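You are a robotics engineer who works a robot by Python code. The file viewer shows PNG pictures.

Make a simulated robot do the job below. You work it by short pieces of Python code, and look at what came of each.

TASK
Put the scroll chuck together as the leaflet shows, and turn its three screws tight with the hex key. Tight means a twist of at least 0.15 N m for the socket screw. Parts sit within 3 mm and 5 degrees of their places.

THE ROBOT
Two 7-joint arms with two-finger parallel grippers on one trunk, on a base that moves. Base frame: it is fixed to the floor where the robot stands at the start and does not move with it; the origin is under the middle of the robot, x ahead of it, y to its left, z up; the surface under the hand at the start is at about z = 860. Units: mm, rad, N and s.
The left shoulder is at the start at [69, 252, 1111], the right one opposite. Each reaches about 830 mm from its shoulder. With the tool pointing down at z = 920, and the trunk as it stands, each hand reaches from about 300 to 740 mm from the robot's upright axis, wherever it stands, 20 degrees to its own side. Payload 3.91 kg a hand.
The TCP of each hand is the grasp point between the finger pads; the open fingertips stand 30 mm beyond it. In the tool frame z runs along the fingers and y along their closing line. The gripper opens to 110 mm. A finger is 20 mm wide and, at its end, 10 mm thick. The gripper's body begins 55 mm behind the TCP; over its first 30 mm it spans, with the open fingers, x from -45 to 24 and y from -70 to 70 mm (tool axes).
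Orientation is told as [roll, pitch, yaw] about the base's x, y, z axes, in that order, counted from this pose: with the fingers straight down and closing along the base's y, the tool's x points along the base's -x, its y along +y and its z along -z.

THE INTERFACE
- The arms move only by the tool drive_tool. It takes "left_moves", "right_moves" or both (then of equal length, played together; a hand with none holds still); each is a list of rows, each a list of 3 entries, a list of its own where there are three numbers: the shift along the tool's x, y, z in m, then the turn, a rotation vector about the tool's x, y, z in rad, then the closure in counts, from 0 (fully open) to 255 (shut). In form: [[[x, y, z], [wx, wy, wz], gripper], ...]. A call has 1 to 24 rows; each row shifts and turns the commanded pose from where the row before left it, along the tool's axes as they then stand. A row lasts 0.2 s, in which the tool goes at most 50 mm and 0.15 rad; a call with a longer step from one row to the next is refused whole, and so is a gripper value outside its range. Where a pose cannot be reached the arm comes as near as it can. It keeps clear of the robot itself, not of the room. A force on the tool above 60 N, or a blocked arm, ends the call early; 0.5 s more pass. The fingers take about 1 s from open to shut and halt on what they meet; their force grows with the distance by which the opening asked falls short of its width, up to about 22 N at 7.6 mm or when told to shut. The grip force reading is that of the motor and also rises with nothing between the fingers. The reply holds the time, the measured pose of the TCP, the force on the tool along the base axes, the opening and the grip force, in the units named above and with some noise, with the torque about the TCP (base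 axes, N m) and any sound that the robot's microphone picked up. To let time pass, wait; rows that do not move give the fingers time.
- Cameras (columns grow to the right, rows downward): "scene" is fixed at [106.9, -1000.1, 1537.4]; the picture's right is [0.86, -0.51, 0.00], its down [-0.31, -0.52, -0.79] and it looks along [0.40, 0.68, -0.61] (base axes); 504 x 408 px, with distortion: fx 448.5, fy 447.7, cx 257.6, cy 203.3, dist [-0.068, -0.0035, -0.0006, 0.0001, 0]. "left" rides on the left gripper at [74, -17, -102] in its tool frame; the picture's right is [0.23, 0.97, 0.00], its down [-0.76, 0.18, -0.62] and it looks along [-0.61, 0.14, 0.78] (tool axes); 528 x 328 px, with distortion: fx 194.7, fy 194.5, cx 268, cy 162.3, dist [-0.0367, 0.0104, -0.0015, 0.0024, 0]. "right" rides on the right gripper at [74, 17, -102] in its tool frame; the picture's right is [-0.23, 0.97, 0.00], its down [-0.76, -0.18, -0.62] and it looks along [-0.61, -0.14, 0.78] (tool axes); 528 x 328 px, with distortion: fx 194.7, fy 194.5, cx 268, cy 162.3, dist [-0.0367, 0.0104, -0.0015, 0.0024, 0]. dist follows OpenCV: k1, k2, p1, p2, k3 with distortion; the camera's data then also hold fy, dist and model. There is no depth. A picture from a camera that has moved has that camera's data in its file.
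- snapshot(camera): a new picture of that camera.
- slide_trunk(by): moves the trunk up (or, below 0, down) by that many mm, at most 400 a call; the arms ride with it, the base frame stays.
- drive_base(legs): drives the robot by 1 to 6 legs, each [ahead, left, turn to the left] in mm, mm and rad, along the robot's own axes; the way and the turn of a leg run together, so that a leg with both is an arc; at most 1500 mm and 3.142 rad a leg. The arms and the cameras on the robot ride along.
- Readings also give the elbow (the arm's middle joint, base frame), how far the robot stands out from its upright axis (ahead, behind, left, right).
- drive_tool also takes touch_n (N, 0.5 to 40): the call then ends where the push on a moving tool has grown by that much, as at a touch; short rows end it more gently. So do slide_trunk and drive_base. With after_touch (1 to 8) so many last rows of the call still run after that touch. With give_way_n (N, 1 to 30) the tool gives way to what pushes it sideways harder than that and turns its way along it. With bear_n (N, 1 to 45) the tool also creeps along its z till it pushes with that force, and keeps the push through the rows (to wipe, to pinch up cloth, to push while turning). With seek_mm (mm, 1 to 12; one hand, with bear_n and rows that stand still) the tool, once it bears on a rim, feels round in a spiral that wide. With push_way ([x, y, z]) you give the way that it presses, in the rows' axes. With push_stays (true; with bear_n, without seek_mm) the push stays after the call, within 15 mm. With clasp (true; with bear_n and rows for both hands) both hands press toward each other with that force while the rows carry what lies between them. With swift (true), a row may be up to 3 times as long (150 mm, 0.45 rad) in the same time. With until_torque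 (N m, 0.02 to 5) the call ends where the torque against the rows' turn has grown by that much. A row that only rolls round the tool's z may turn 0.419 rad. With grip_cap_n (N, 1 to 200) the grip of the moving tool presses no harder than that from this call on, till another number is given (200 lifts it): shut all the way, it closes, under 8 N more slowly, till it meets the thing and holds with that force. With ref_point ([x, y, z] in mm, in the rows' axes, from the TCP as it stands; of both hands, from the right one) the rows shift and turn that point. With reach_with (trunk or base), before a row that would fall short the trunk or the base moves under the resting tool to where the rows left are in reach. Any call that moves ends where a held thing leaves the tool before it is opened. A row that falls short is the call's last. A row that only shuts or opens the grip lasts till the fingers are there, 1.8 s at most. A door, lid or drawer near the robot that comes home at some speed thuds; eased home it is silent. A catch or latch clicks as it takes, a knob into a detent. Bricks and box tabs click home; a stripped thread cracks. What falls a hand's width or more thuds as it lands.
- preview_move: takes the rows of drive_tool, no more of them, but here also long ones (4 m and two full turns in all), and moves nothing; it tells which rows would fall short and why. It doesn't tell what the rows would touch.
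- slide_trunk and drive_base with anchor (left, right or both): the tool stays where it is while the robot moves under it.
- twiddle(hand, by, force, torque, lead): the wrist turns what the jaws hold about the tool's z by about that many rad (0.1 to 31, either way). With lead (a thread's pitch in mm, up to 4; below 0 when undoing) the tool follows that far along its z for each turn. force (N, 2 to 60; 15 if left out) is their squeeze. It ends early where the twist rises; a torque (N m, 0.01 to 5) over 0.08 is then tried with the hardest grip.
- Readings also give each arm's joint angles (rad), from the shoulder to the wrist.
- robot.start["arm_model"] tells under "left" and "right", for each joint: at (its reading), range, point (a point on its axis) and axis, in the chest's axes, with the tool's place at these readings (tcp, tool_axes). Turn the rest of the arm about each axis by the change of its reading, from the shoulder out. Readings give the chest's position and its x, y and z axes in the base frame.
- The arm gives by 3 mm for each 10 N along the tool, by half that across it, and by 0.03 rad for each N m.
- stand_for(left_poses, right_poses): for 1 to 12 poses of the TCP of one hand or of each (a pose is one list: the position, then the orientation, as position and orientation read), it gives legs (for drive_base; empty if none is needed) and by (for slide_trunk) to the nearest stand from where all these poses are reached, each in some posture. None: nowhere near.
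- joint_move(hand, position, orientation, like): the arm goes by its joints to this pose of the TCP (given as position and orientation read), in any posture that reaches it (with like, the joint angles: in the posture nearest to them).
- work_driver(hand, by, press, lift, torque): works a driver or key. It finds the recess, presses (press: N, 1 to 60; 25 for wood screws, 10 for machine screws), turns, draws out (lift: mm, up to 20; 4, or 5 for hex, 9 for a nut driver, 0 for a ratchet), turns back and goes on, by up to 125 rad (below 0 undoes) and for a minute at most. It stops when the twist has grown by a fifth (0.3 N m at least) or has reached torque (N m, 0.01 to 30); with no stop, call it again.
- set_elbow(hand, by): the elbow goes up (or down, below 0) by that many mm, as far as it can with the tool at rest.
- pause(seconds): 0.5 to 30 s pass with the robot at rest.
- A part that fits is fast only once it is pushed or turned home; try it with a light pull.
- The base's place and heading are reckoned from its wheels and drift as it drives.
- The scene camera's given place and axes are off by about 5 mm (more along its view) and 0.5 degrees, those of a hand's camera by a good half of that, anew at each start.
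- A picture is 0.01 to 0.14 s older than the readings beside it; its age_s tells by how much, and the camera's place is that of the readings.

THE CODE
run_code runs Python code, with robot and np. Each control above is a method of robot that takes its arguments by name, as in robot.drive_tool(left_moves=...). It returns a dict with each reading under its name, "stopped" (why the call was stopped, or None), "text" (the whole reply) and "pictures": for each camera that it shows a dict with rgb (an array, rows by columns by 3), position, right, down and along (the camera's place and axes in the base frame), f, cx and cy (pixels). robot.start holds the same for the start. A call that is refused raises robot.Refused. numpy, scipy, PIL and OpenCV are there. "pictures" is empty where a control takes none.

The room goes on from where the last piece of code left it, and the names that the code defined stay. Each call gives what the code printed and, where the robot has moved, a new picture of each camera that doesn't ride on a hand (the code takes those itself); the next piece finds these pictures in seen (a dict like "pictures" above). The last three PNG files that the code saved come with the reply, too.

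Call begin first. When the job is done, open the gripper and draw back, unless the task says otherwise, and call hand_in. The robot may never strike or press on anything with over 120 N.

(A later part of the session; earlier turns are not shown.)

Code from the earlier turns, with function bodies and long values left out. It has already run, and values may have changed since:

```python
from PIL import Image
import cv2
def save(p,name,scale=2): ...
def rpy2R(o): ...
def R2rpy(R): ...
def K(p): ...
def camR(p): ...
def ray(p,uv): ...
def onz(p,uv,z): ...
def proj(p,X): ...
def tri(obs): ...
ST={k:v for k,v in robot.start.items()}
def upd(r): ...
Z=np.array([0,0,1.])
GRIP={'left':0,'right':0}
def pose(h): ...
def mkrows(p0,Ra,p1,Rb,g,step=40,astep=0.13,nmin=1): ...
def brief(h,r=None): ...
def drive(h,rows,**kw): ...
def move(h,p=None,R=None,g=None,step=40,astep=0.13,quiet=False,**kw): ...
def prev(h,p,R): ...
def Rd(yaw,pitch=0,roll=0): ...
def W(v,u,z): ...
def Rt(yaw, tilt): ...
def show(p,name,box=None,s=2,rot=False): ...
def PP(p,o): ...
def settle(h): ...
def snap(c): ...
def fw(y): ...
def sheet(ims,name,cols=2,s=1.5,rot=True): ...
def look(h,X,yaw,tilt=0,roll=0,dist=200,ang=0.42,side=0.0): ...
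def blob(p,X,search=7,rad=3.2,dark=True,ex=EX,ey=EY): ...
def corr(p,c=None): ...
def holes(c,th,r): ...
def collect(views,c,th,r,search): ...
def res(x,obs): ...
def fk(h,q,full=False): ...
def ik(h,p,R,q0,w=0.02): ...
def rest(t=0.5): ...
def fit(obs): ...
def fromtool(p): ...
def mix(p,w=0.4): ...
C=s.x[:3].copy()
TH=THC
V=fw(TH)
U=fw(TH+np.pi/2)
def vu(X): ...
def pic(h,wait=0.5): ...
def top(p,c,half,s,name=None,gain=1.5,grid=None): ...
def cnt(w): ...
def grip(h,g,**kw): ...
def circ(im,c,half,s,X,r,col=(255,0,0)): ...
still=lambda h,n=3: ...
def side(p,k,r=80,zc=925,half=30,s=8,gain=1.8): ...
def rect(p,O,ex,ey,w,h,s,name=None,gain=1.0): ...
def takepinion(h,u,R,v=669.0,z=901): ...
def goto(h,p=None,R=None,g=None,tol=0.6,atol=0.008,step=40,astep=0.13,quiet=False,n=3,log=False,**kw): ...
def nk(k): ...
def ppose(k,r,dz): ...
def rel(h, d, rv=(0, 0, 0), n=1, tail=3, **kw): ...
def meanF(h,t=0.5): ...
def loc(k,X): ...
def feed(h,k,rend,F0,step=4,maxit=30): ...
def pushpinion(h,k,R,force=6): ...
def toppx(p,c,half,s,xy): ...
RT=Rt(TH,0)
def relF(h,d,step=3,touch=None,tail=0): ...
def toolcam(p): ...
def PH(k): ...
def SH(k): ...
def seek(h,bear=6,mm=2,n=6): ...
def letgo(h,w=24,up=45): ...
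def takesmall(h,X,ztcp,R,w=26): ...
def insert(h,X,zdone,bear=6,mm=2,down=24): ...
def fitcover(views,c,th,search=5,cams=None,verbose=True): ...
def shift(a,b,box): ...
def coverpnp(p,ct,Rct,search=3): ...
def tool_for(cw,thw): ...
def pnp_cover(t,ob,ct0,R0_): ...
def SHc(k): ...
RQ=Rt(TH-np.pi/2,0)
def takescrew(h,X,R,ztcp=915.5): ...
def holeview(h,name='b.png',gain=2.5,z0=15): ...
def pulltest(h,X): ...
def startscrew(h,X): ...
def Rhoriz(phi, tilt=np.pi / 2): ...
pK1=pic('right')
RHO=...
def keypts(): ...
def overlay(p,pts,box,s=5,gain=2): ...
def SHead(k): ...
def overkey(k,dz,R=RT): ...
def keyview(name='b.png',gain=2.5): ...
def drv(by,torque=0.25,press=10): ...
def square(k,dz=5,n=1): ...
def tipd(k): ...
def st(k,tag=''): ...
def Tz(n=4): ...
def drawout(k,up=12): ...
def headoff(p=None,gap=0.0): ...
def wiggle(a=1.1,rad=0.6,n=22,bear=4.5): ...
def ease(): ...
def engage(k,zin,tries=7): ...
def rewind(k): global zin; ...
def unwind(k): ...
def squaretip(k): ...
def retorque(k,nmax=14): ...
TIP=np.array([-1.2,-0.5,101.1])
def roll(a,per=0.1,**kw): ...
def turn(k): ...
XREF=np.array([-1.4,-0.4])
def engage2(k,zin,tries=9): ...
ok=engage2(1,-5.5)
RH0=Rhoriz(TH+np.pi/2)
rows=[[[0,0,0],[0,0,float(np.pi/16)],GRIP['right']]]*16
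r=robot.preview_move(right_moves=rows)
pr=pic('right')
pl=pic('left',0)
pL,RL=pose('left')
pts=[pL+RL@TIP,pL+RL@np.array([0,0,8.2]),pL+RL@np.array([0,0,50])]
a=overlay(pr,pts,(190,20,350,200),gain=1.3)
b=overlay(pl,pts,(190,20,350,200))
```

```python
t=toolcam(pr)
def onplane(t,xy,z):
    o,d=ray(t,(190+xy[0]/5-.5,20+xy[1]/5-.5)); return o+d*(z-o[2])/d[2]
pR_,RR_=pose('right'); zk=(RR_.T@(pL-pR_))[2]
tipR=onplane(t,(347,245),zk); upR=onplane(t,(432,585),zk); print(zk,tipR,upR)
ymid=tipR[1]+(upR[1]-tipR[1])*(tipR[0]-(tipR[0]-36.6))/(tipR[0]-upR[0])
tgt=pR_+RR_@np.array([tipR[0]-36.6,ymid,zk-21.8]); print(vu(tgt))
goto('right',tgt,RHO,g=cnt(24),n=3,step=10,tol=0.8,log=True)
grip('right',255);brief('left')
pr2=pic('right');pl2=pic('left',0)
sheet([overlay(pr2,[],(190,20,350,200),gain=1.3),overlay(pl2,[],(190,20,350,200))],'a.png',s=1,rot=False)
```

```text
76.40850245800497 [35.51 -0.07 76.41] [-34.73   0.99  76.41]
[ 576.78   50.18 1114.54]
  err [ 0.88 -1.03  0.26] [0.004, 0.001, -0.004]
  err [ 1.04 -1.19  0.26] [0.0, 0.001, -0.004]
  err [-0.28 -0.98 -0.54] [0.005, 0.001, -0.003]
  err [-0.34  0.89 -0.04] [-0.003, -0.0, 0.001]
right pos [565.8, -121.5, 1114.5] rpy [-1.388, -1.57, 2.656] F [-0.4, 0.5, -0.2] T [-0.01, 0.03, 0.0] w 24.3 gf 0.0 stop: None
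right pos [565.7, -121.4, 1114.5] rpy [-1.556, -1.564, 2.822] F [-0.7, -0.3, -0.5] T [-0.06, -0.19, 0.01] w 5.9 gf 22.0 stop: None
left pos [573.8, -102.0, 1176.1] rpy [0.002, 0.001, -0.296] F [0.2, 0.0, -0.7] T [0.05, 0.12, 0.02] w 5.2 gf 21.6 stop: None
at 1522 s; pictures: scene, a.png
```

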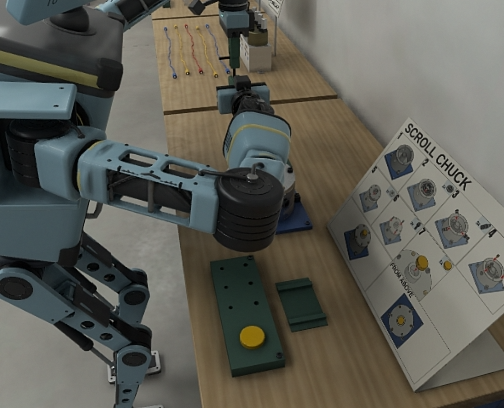

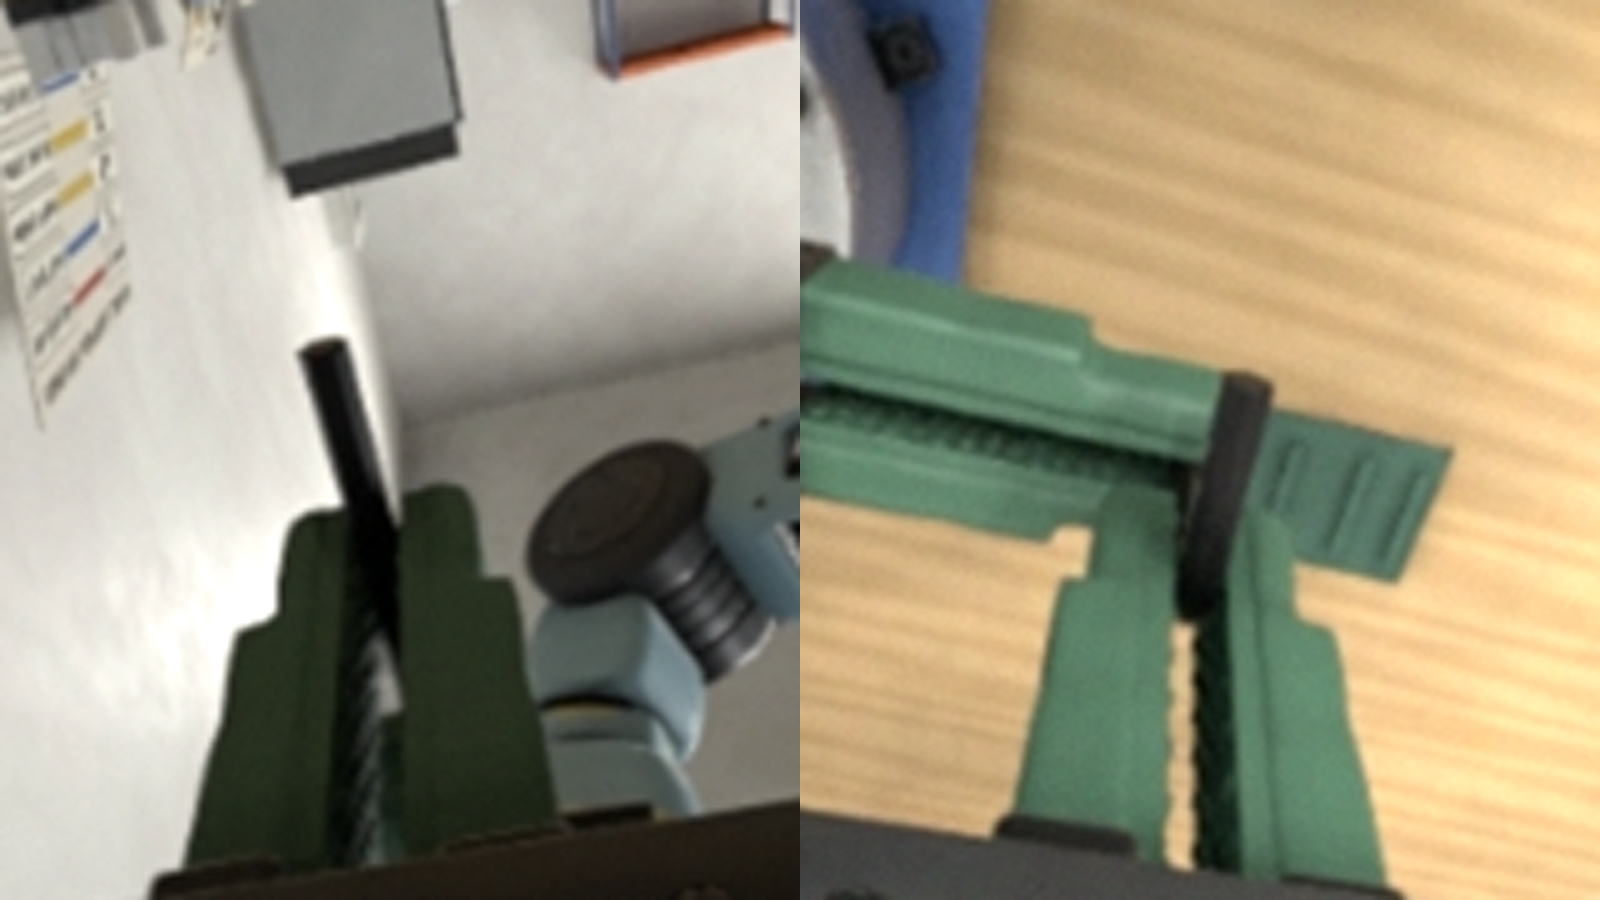

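```python
grip('left',cnt(30))
rel('left',Z*45,n=3,tail=0)
pl2=pic('left');brief('right')
kp=keypts(); Image.fromarray(overlay(pl2,kp.values(),(190,20,350,200))).save('a.png')
move('left',W(600,260,1200),RT)
move('right',W(580,0,1140),RHO)
rows=[[[0,0,0],[0,0,float(-np.pi/16)],255]]*16
r=robot.preview_move(right_moves=rows);print(r['text']);assert 'every row' in r['text']
drive('right',rows)
r=prev('right',W(570,-230,1120),RQ);assert 'every row' in r['text']
move('right',W(570,-230,1120),RQ,step=25,astep=0.1)
move('right',W(590,-398,1050),RQ)
goto('right',W(592.2,-398,912),RQ,n=2,step=20)
p=pic('right')
sheet([np.clip(q['rgb'][40:200,170:370]*2.0,0,255).astype('u1') for q in (pK1,p)],'b.png',s=4)
```

```text
left pos [573.8, -102.1, 1176.1] rpy [0.002, 0.001, -0.296] F [-0.4, -0.5, 0.2] T [0.01, -0.01, 0.0] w 30.5 gf 0.1 stop: None
right pos [565.6, -121.5, 1114.5] rpy [-1.286, -1.57, 2.554] F [-0.9, 0.0, -0.5] T [-0.05, 0.02, -0.03] w 5.9 gf 22.0 stop: None
left pos [648.8, 72.7, 1201.3] rpy [-0.002, -0.001, -0.305] F [0.2, -0.1, 0.7] T [0.05, 0.01, -0.05] w 30.5 gf 0.0 stop: None
right pos [554.9, -170.9, 1138.7] rpy [-0.711, -1.568, 1.983] F [0.1, 0.2, 0.4] T [0.0, 0.01, 0.0] w 5.9 gf 21.9 stop: None
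every row is in reach
every row is in reach
right pos [479.0, -385.5, 1118.3] rpy [-0.002, -0.003, -1.869] F [-0.4, -0.3, 0.5] T [0.02, -0.01, 0.0] w 5.9 gf 21.9 stop: None
right pos [445.7, -557.5, 1047.7] rpy [-0.002, -0.003, -1.869] F [-1.5, -0.3, 0.6] T [0.01, -0.01, 0.0] w 5.9 gf 22.2 stop: None
right pos [448.4, -554.4, 912.6] rpy [-0.005, -0.004, -1.869] F [0.8, 0.7, -0.2] T [0.03, 0.01, -0.04] w 5.9 gf 21.7 stop: None
at 1542 s; pictures: scene, a.png, b.png
```

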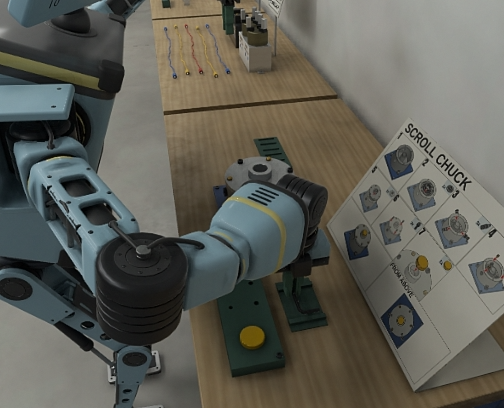

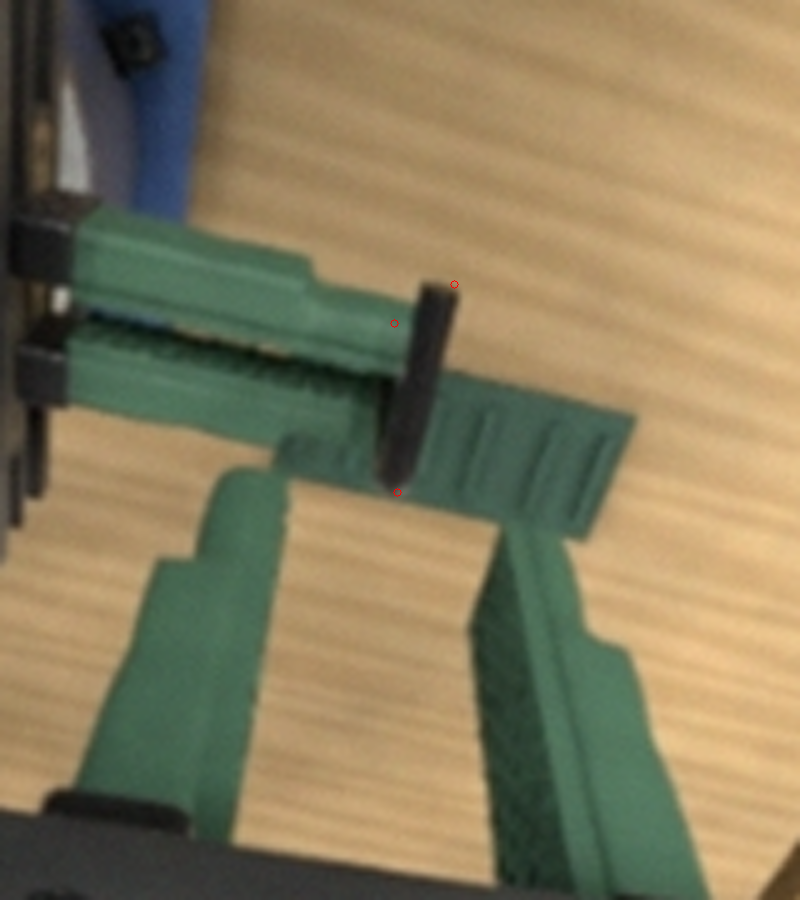

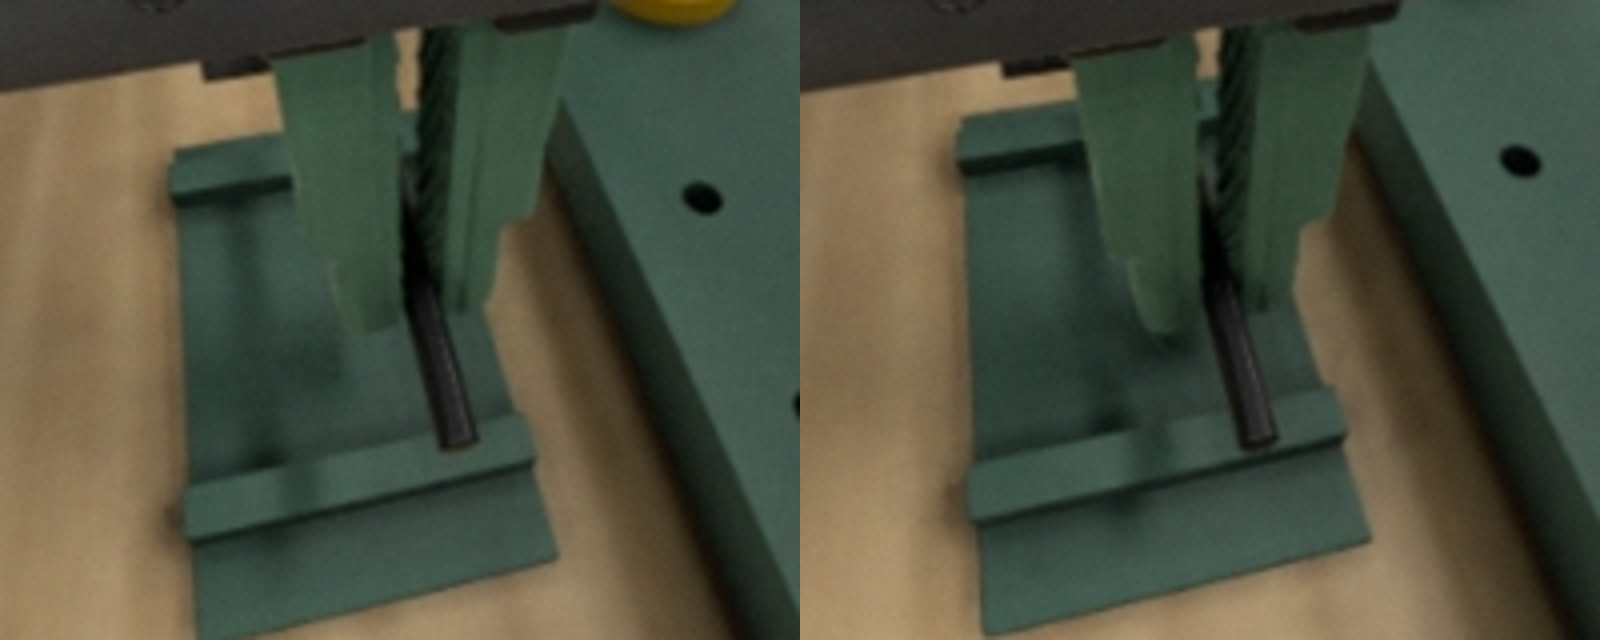

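```python
rel('right',U*1.0,tail=1)
r=relF('right',-Z*21,step=1.2,touch=2.5);print(r['stopped'],vu(pose('right')[0]))
grip('right',cnt(20))
rel('right',Z*45,n=4,tail=0)
move('right',W(594,-400,945),RQ,g=cnt(70))
p=pic('right'); top(p,W(598,-405,874),70,5,'a.png',grid=10,gain=2.5)
VCap=[]
move('right',W(520,-470,990),RQ)
for a in [dict(yaw=TH-np.pi/2,dist=170,ang=0.5),dict(yaw=TH,dist=170,ang=0.5),dict(yaw=TH-2.9,dist=170,ang=0.5)]:
    tp,R=look('right',W(497,-485,892),side=-0.08,**a); tp[2]=max(tp[2],945); print(vu(tp))
    r=prev('right',tp,R)
    if 'every row' not in r['text']: continue
    move('right',tp,R,quiet=True); VCap.append(pic('right'))
sheet([top(p,W(497,-485,893),40,6,grid=10,gain=1.7) for p in VCap],'b.png',cols=3,rot=False,s=1)
```

```text
stopped in row 16 (right hand): the force on the tool changed by as much as was asked; the commanded pose now lies on the row's line, as far along as the tool got [ 591.7  -395.35  894.2 ]
right pos [448.5, -552.5, 894.2] rpy [-0.005, -0.004, -1.869] F [-0.3, 0.0, 0.6] T [-0.02, -0.02, 0.01] w 20.0 gf 0.0 stop: None
right pos [449.4, -557.7, 945.1] rpy [-0.004, 0.001, -1.878] F [0.5, -0.5, 0.0] T [-0.02, 0.0, 0.0] w 69.9 gf 0.2 stop: None
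right pos [360.8, -601.0, 987.4] rpy [0.004, 0.0, -1.867] F [-0.3, 0.3, 0.1] T [-0.01, 0.01, -0.02] w 69.9 gf 0.0 stop: None
[ 493.59 -477.76  945.  ]
every row is in reach
[ 489.76 -488.41  945.  ]
every row is in reach
[ 503.21 -479.95  945.  ]
every row is in reach
at 1562 s; pictures: scene, a.png, b.png
```

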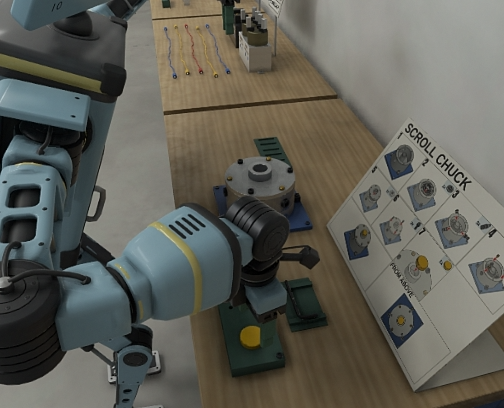

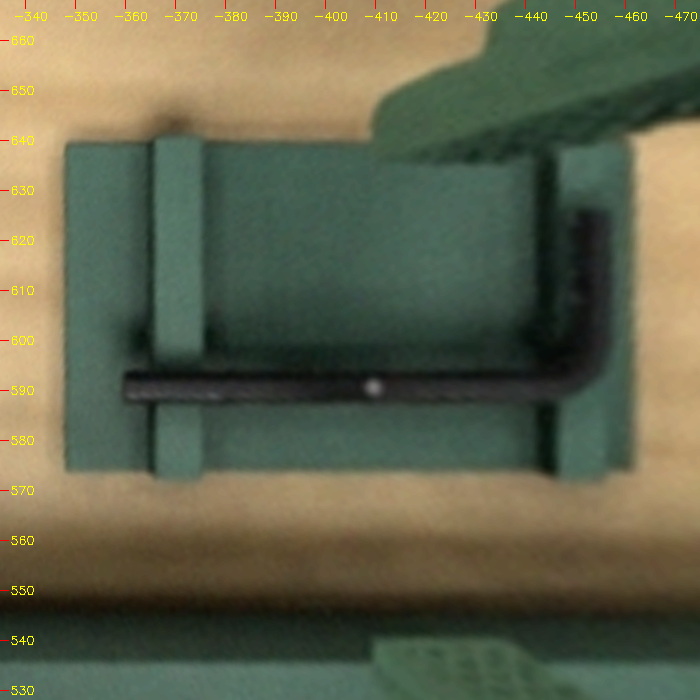

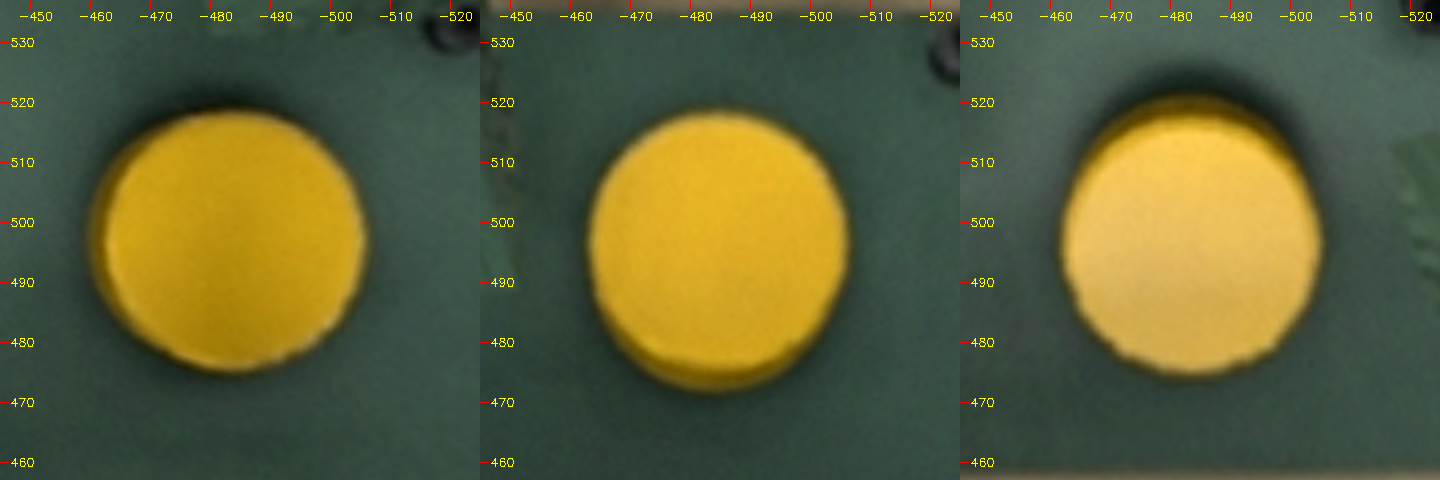

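```python
CAP=W(496.8,-484.2,893.3)
move('right',CAP+Z*55,RQ,g=cnt(56),quiet=True)
goto('right',np.r_[CAP[:2],932],RQ,n=2,tol=0.8)
e=pose('right')[0]-np.r_[CAP[:2],916]
r=relF('right',-np.array([e[0]*.5,e[1]*.5,e[2]]),step=2,touch=3);print(r['stopped'])
grip('right',255); gp=pose('right')[0]; print('grasp offset',vu(gp-CAP),meanF('right'))
r=relF('right',Z*35,step=2,touch=10);print(r['stopped']);brief('right')
p=pic('right');show(p,'a.png',box=(180,40,360,200),s=5,rot=True)
```

```text
right pos [330.9, -610.4, 931.1] rpy [0.006, -0.003, -1.868] F [-0.5, 0.6, -1.3] T [-0.02, 0.03, -0.01] w 55.8 gf 0.0 stop: None
None
right pos [332.1, -610.5, 914.9] rpy [0.006, -0.003, -1.868] F [-0.3, 0.2, 0.3] T [0.0, -0.01, 0.0] w 40.9 gf 22.3 stop: None
grasp offset [ 0.83 -0.95 21.6 ] [0.28 0.02 0.39]
None
right pos [332.1, -609.0, 950.2] rpy [0.006, -0.003, -1.868] F [0.2, -0.6, -0.5] T [0.02, 0.01, 0.02] w 40.9 gf 22.2 stop: None
at 1576 s; pictures: scene, a.png
```

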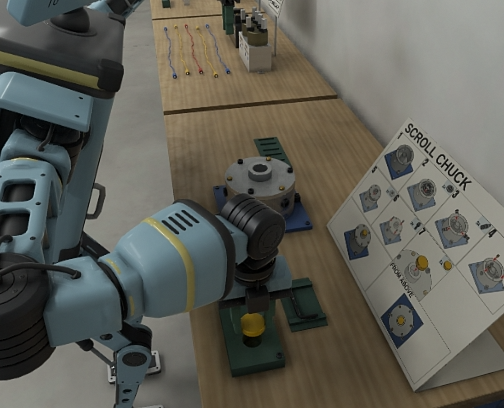

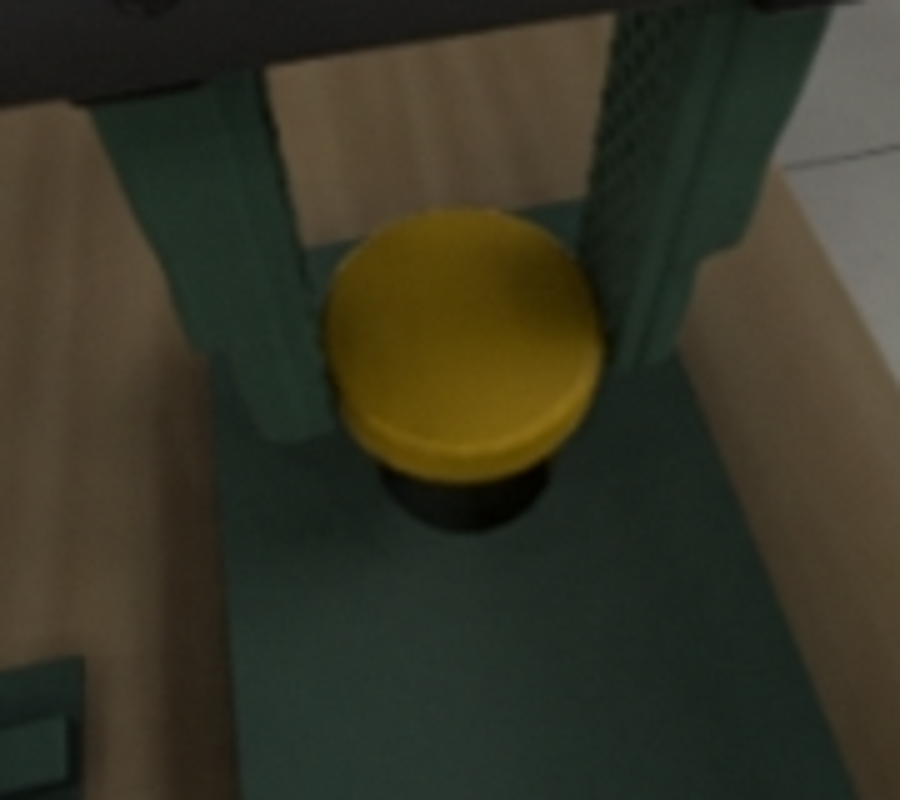

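```python
HUB=np.r_[C[:2],977.4]-V*0.3
move('right',np.r_[CAP[:2],1060],RQ,quiet=True)
move('right',HUB+Z*80,RQ)
goto('right',HUB+Z*52-U*0.6,RQ,n=2,step=10,log=True)
p=pic('right');t=toolcam(p);tp,tR=pose('right')
def toolview(t,z,r,half=35,s=9,gain=2):
    im=rect(t,np.array([-half,half,z*1.]),np.array([0,-1.,0]),np.array([1.,0,0]),2*half,2*half,s,None,gain).copy()
    cv2.circle(im,(int(half*s*16),int(half*s*16)),int(r*s*16),(255,0,0),1,cv2.LINE_AA,4);return im
sheet([toolview(t,21.6,21.3),toolview(t,tp[2]-977.4,27)],'a.png',s=1,rot=False)
```

```text
right pos [538.6, -281.1, 1060.5] rpy [0.0, 0.006, -1.871] F [-0.3, -0.1, 0.2] T [0.0, -0.01, -0.01] w 40.9 gf 21.7 stop: None
  err [-0.5   0.75  0.1 ] [-0.002, 0.004, 0.002]
  err [-0.5   0.75  0.1 ] [-0.002, 0.004, 0.002]
  err [-0.09  0.78 -0.4 ] [0.001, -0.004, 0.003]
right pos [539.3, -281.1, 1029.0] rpy [0.001, 0.004, -1.868] F [0.4, 1.0, -0.1] T [-0.05, 0.03, 0.0] w 40.9 gf 22.3 stop: None
at 1584 s; pictures: scene, a.png
```

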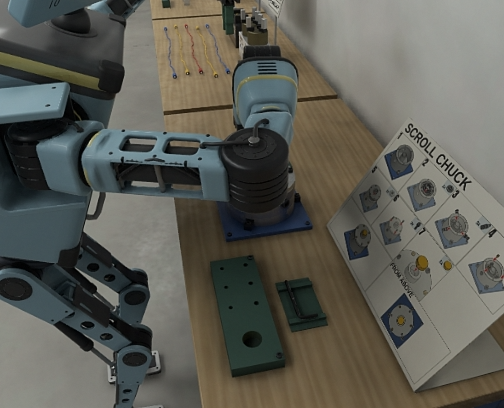

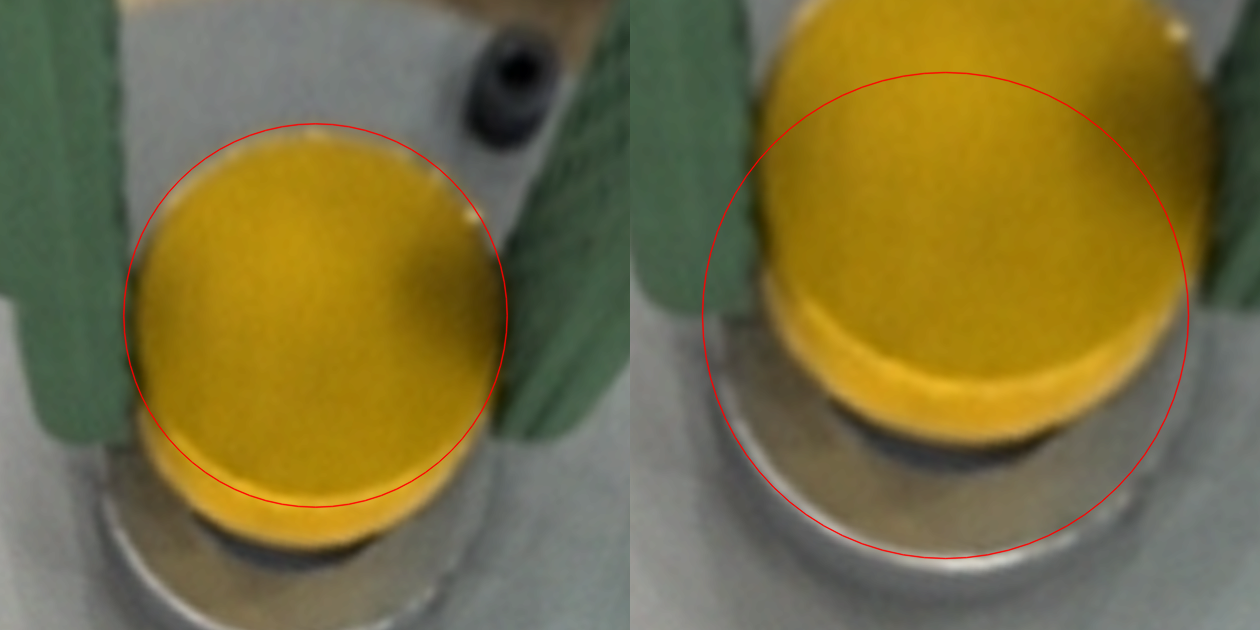

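```python
rel('right',U*0.5-V*0.5,tail=1)
r=relF('right',-Z*24,step=1.2,touch=4);print(r['stopped'],vu(pose('right')[0]-HUB))
r=drive('right',still('right',10),bear_n=6);print(vu(pose('right')[0]-HUB),r.get('right_mean force'),[l for l in r['text'].split('\n') if 'sound' in l or 'hear' in l])
p=pic('right');show(p,'a.png',box=(180,40,360,200),s=5,rot=True)
```

```text
stopped in row 15 (right hand): the force on the tool changed by as much as was asked; the commanded pose now lies on the row's line, as far along as the tool got [ 1.88 -1.1  37.8 ]
[ 0.36 -0.94 37.2 ] [-2.68, 0.18, 5.17] []
at 1590 s; pictures: scene, a.png
```

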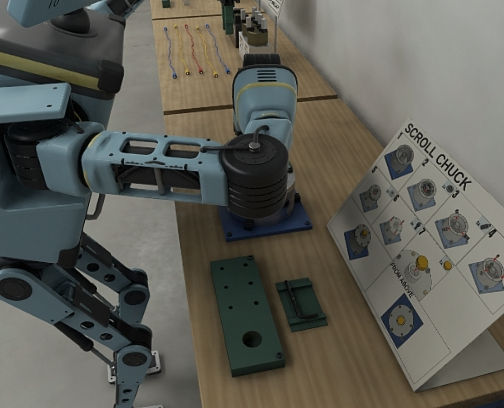

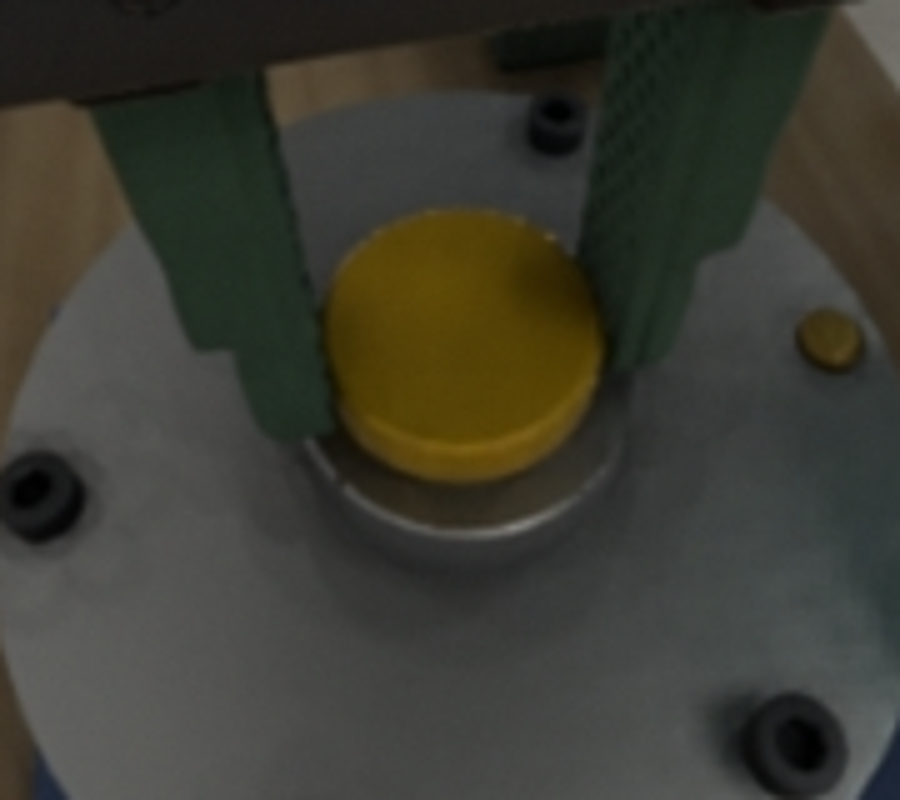

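```python
r=seek('right',bear=13,mm=2);print(vu(pose('right')[0]-HUB),ST['right_orientation']);print(r['text'][-300:])
p=pic('right');show(p,'a.png',box=(180,40,360,200),s=5,rot=True)
```

```text
{'right_mean force': [-2.42, 0.13, 7.58], 'the right tool went since the first touch': [-0.9, 0.3, -5.4]} stopped in row 6 (right hand): it sank and bears again, or is held from two sides; the commanded pose is now the measured one
[-1.26  0.23 31.7 ] [0.003, -0.001, -1.867]
 [496.0, 280.0, 570.0, 445.0]
chest position: [177.6, -79.3, 1180.6]
chest axes: [[0.8794, -0.2735, -0.3898], [0.297, 0.9549, -0.0001], [0.3722, -0.1157, 0.9209]]
heard: snap
stopped in row 6 (right hand): it sank and bears again, or is held from two sides; the commanded pose is now the measured one
at 1593 s; pictures: scene, a.png
```

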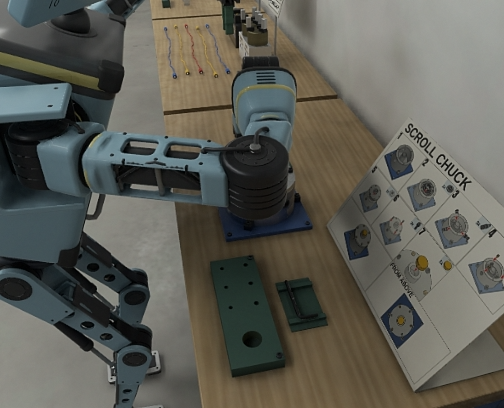

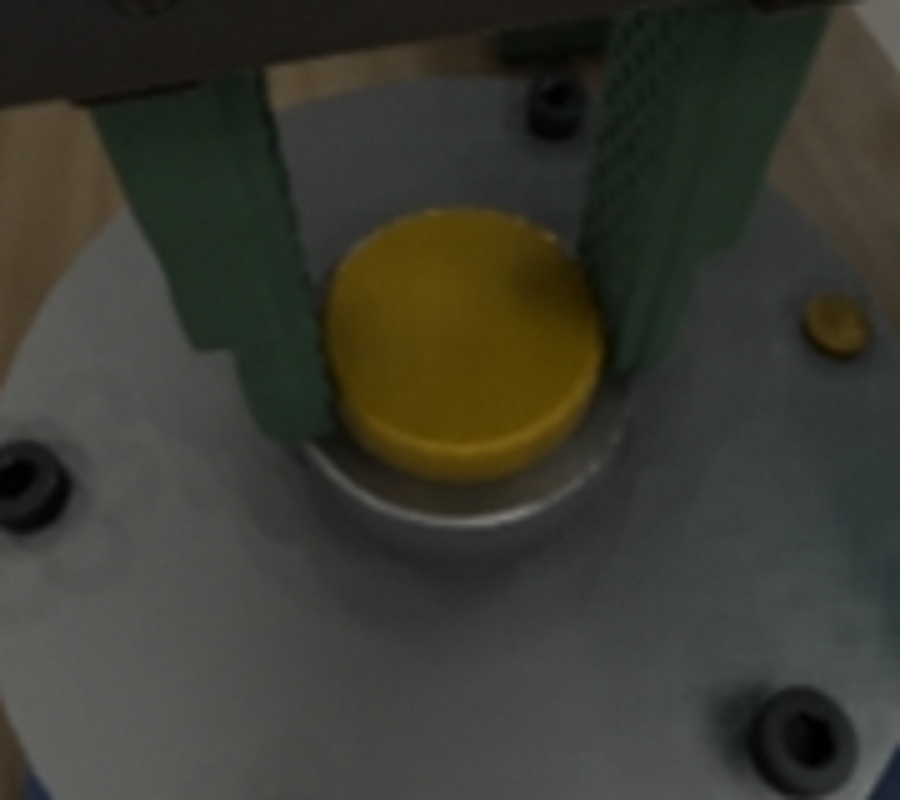

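```python
grip('right',cnt(56))
rel('right',Z*28,n=3,tail=0)
grip('right',255)
goto('right',HUB+Z*48,RQ,n=1)
r=relF('right',-Z*14,step=1,touch=3);print(r['stopped'],vu(pose('right')[0]-HUB))
r=drive('right',still('right',8),bear_n=18);print(vu(pose('right')[0]-HUB),r.get('right_mean force'),r.get('heard'))
rel('right',Z*45,n=4,tail=0)
VF=[]
for a in [dict(yaw=TH+np.pi/2-0.3,tilt=0.75,dist=260,ang=0.5),dict(yaw=TH,tilt=-0.3,dist=240,ang=0.42)]:
    tp,R=look('right',C+Z*15,side=-0.08,**a);print(vu(tp))
    if a['tilt']>0.5: 
        tp,R=look('right',C+Z*15,side=-0.08,yaw=TH+0.9,tilt=0.65,dist=270,ang=0.5);print(vu(tp))
    r=prev('right',tp,R)
    if 'every row' not in r['text'] or tp[2]<1020: continue
    move('right',tp,R,g=0); VF.append(pic('right'))
for i,p in enumerate(VF): show(p,'ab'[i]+'.png',box=(160,10,380,180),s=5.5,rot=True)
```

```text
right pos [539.4, -282.5, 1007.8] rpy [0.003, -0.001, -1.867] F [0.2, 0.4, -0.6] T [-0.01, 0.01, -0.03] w 55.6 gf 0.0 stop: None
right pos [540.5, -282.0, 1034.4] rpy [0.001, 0.0, -1.867] F [0.2, -0.8, 0.2] T [0.0, -0.03, 0.01] w 0.1 gf 17.9 stop: None
right pos [539.3, -281.6, 1025.7] rpy [0.0, 0.0, -1.878] F [0.6, 0.0, 0.4] T [-0.01, 0.03, -0.02] w 0.1 gf 16.9 stop: None
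stopped in row 9 (right hand): the force on the tool changed by as much as was asked; the commanded pose now lies on the row's line, as far along as the tool got [-1.15  0.58 40.9 ]
[-1.28  0.65 40.8 ] [1.13, -2.72, 16.39] None
[ 558.91 -225.11 1020.13]
[ 517.36 -204.5  1036.12]
right hand would fall short: row 7, 8, 9 (row 7: joint 4 at its end (1 is at the shoulder); short by 11.0 mm and 0.192 rad; the last pose is in reach with the trunk moved by 50.0 mm; with reach_with the robot looks for a place from which the rows are in reach)
[ 610.57 -107.24 1080.8 ]
every row is in reach
right pos [551.8, -280.6, 1079.5] rpy [-0.002, 0.297, -0.298] F [-0.7, -0.4, -0.8] T [0.02, 0.0, 0.0] w 109.9 gf 0.1 stop: None
at 1607 s; pictures: scene, a.png
```

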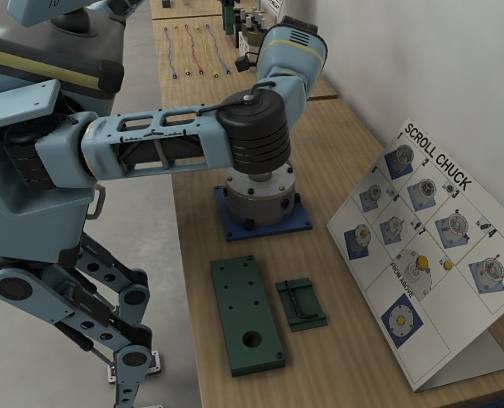

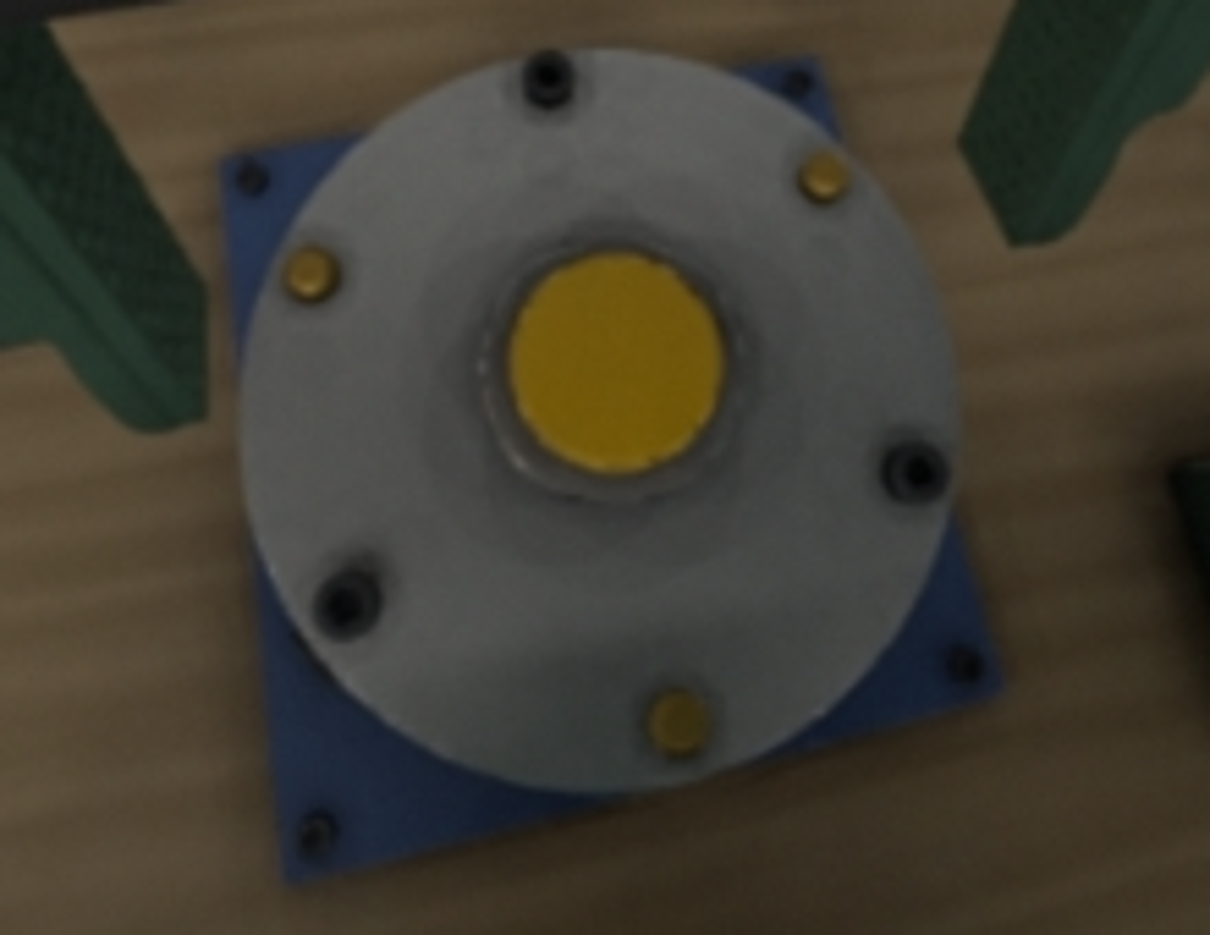

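```python
import inspect
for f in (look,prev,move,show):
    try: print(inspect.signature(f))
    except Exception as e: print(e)
print(brief('left')); print(brief('right'))
print(prev('right',W(520,-430,1130),RQ))
```

```text
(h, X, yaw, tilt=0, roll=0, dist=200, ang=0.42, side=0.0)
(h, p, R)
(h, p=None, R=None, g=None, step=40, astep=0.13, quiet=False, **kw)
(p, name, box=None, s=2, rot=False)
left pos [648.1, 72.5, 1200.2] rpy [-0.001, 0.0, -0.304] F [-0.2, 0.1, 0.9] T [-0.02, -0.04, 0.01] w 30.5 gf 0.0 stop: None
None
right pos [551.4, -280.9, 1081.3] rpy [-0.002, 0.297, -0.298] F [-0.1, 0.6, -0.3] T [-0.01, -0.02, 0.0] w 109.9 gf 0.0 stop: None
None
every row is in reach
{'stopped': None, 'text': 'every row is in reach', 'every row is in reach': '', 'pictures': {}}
at 1607 s; pictures: scene
```

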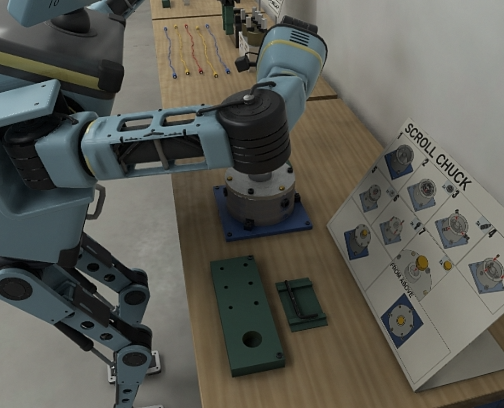

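```python
move('right',W(500,-430,1150),RQ,g=0)
brief('right')
tp,R=look('left',C+Z*15,side=0.08,yaw=TH-1.0,tilt=0.45,dist=260,ang=0.45)
print(tp, tp@V, tp@U)
print(prev('left',tp,R))
```

```text
right pos [350.5, -558.8, 1150.8] rpy [-0.004, 0.001, -1.87] F [-0.3, -0.1, -0.7] T [0.02, 0.0, 0.03] w 109.9 gf 0.0 stop: None
right pos [350.5, -558.8, 1150.8] rpy [-0.004, 0.001, -1.87] F [-0.3, -0.1, -0.7] T [0.02, 0.0, 0.03] w 109.9 gf 0.0 stop: None
[ 511.35 -193.74 1064.05] 545.7637754688601 -34.02870203738502
every row is in reach
{'stopped': None, 'text': 'every row is in reach', 'every row is in reach': '', 'pictures': {}}
at 1610 s; pictures: scene
```

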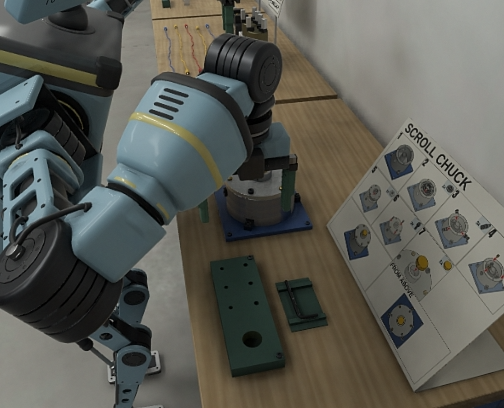

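```python
move('left',tp+Z*90,R,g=0)
move('left',tp,R,g=0)
p=pic('left')
show(p,'a.png',s=2)
```

```text
left pos [513.5, -192.5, 1154.5] rpy [0.002, -0.448, -1.299] F [-0.8, -0.2, 0.1] T [-0.02, 0.01, 0.01] w 109.6 gf 0.0 stop: None
left pos [508.4, -194.4, 1066.1] rpy [-0.003, -0.453, -1.297] F [-0.1, 0.1, -1.1] T [0.02, -0.02, -0.07] w 109.6 gf 0.1 stop: None
at 1614 s; pictures: scene, a.png
```

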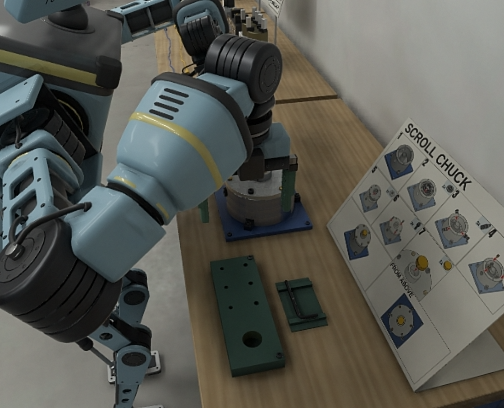

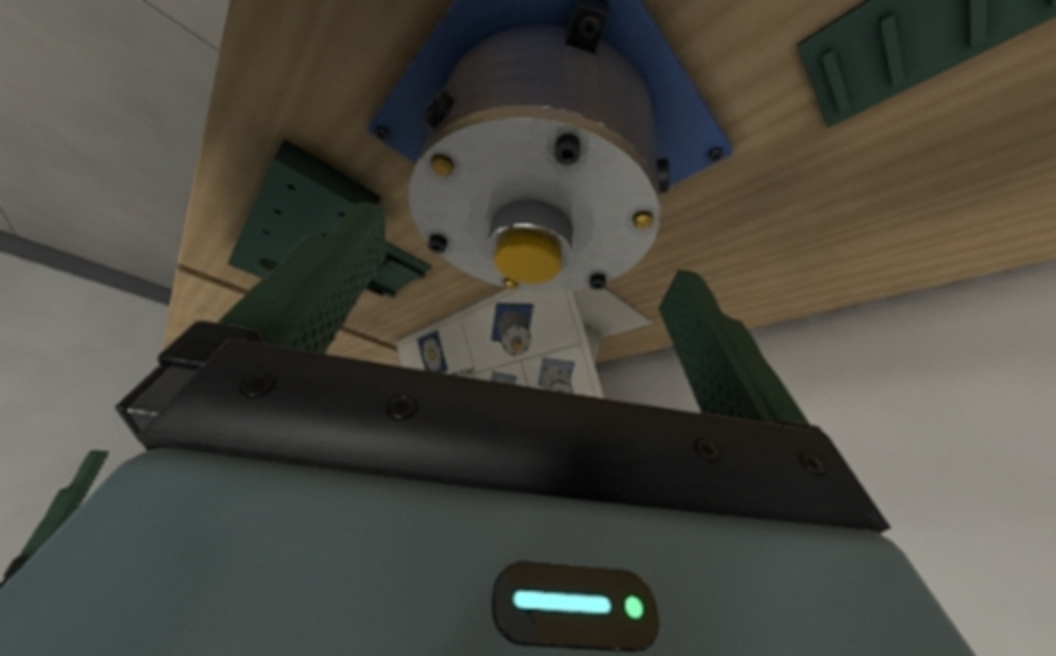

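```python
show(p,'a.png',box=(175,0,365,160),s=5,rot=True)
move('left',tp+Z*110,R,g=0)
move('left',W(520,260,1180),RT,g=0)
print(prev('right',W(400,-400,1130),RQ))
```

```text
left pos [510.3, -196.1, 1175.1] rpy [-0.004, -0.452, -1.305] F [0.0, -1.4, -0.3] T [0.0, 0.02, 0.0] w 109.6 gf 0.0 stop: None
left pos [575.4, 97.8, 1177.3] rpy [0.001, -0.002, -0.301] F [-0.2, -0.3, 0.3] T [0.0, -0.02, 0.03] w 109.6 gf 0.2 stop: None
every row is in reach
{'stopped': None, 'text': 'every row is in reach', 'every row is in reach': '', 'pictures': {}}
at 1618 s; pictures: scene, a.png
```

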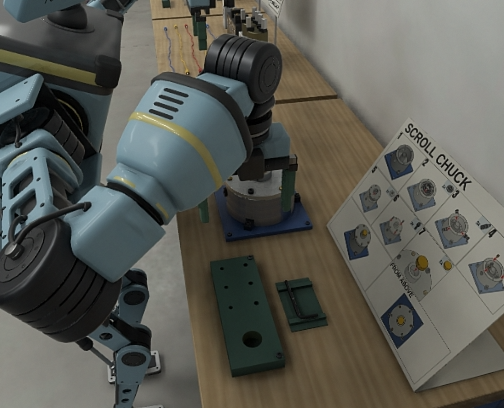

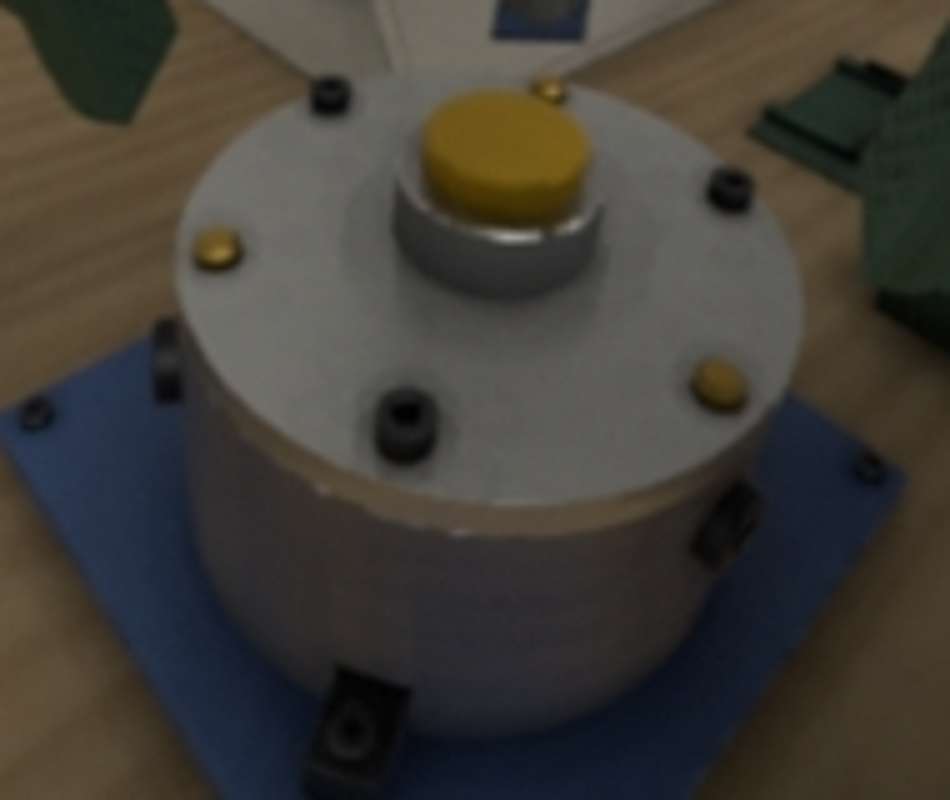

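```python
for tgt in [W(430,-260,1180),W(420,-300,1200),W(380,-300,1150)]:
    print(tgt, prev('right',tgt,RT)['text'])
move('right',W(430,-300,1180),RT,g=0)
s=snap('scene')
from PIL import Image
a=robot.start['pictures']['scene']['rgb']
b=s['rgb'] if isinstance(s,dict) and 'rgb' in s else s['pictures']['scene']['rgb']
im=Image.fromarray(np.hstack([a[100:,170:],b[100:,170:]]).astype(np.uint8)); im=im.resize((im.width*2,im.height*2),Image.LANCZOS); im.save('a.png')
```

```text
every row is in reach
[ 334.   -375.42 1180.  ] every row is in reach
every row is in reach
[ 312.63 -410.68 1200.  ] every row is in reach
right hand would fall short: row 6 (row 6: joint 4 at its end (1 is at the shoulder); short by 30.0 mm and 0.279 rad; the last pose is in reach with the trunk moved by -50.0 mm; with reach_with the robot looks for a place from which the rows are in reach)
[ 274.42 -398.87 1150.  ] right hand would fall short: row 6 (row 6: joint 4 at its end (1 is at the shoulder); short by 30.0 mm and 0.279 rad; the last pose is in reach with the trunk moved by -50.0 mm; with reach_with the robot looks for a place from which the rows are in reach)
right pos [326.6, -411.3, 1180.4] rpy [-0.003, -0.006, -0.299] F [0.8, 0.7, -0.8] T [0.01, -0.02, -0.02] w 109.9 gf 0.0 stop: None
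at 1621 s; pictures: scene, a.png
```

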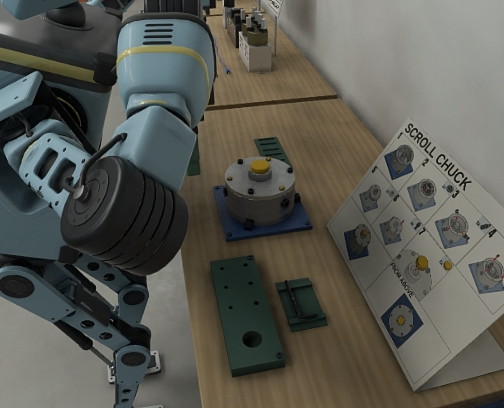

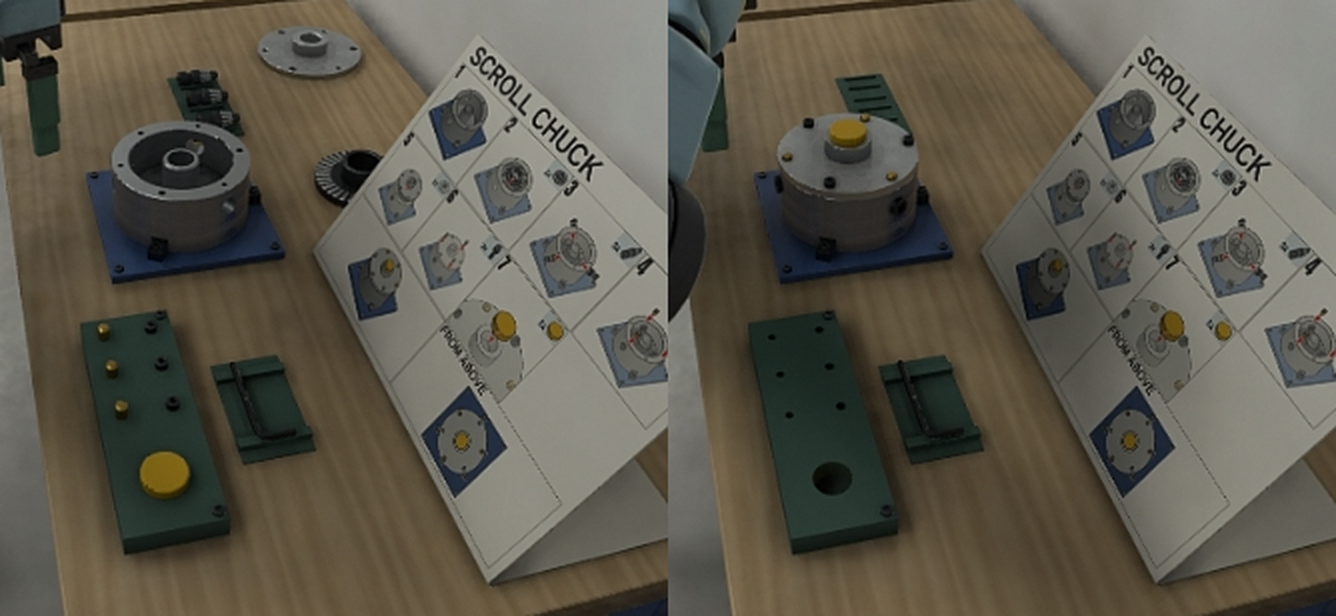

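Request:
hand_in()

```text
Handed in.
```

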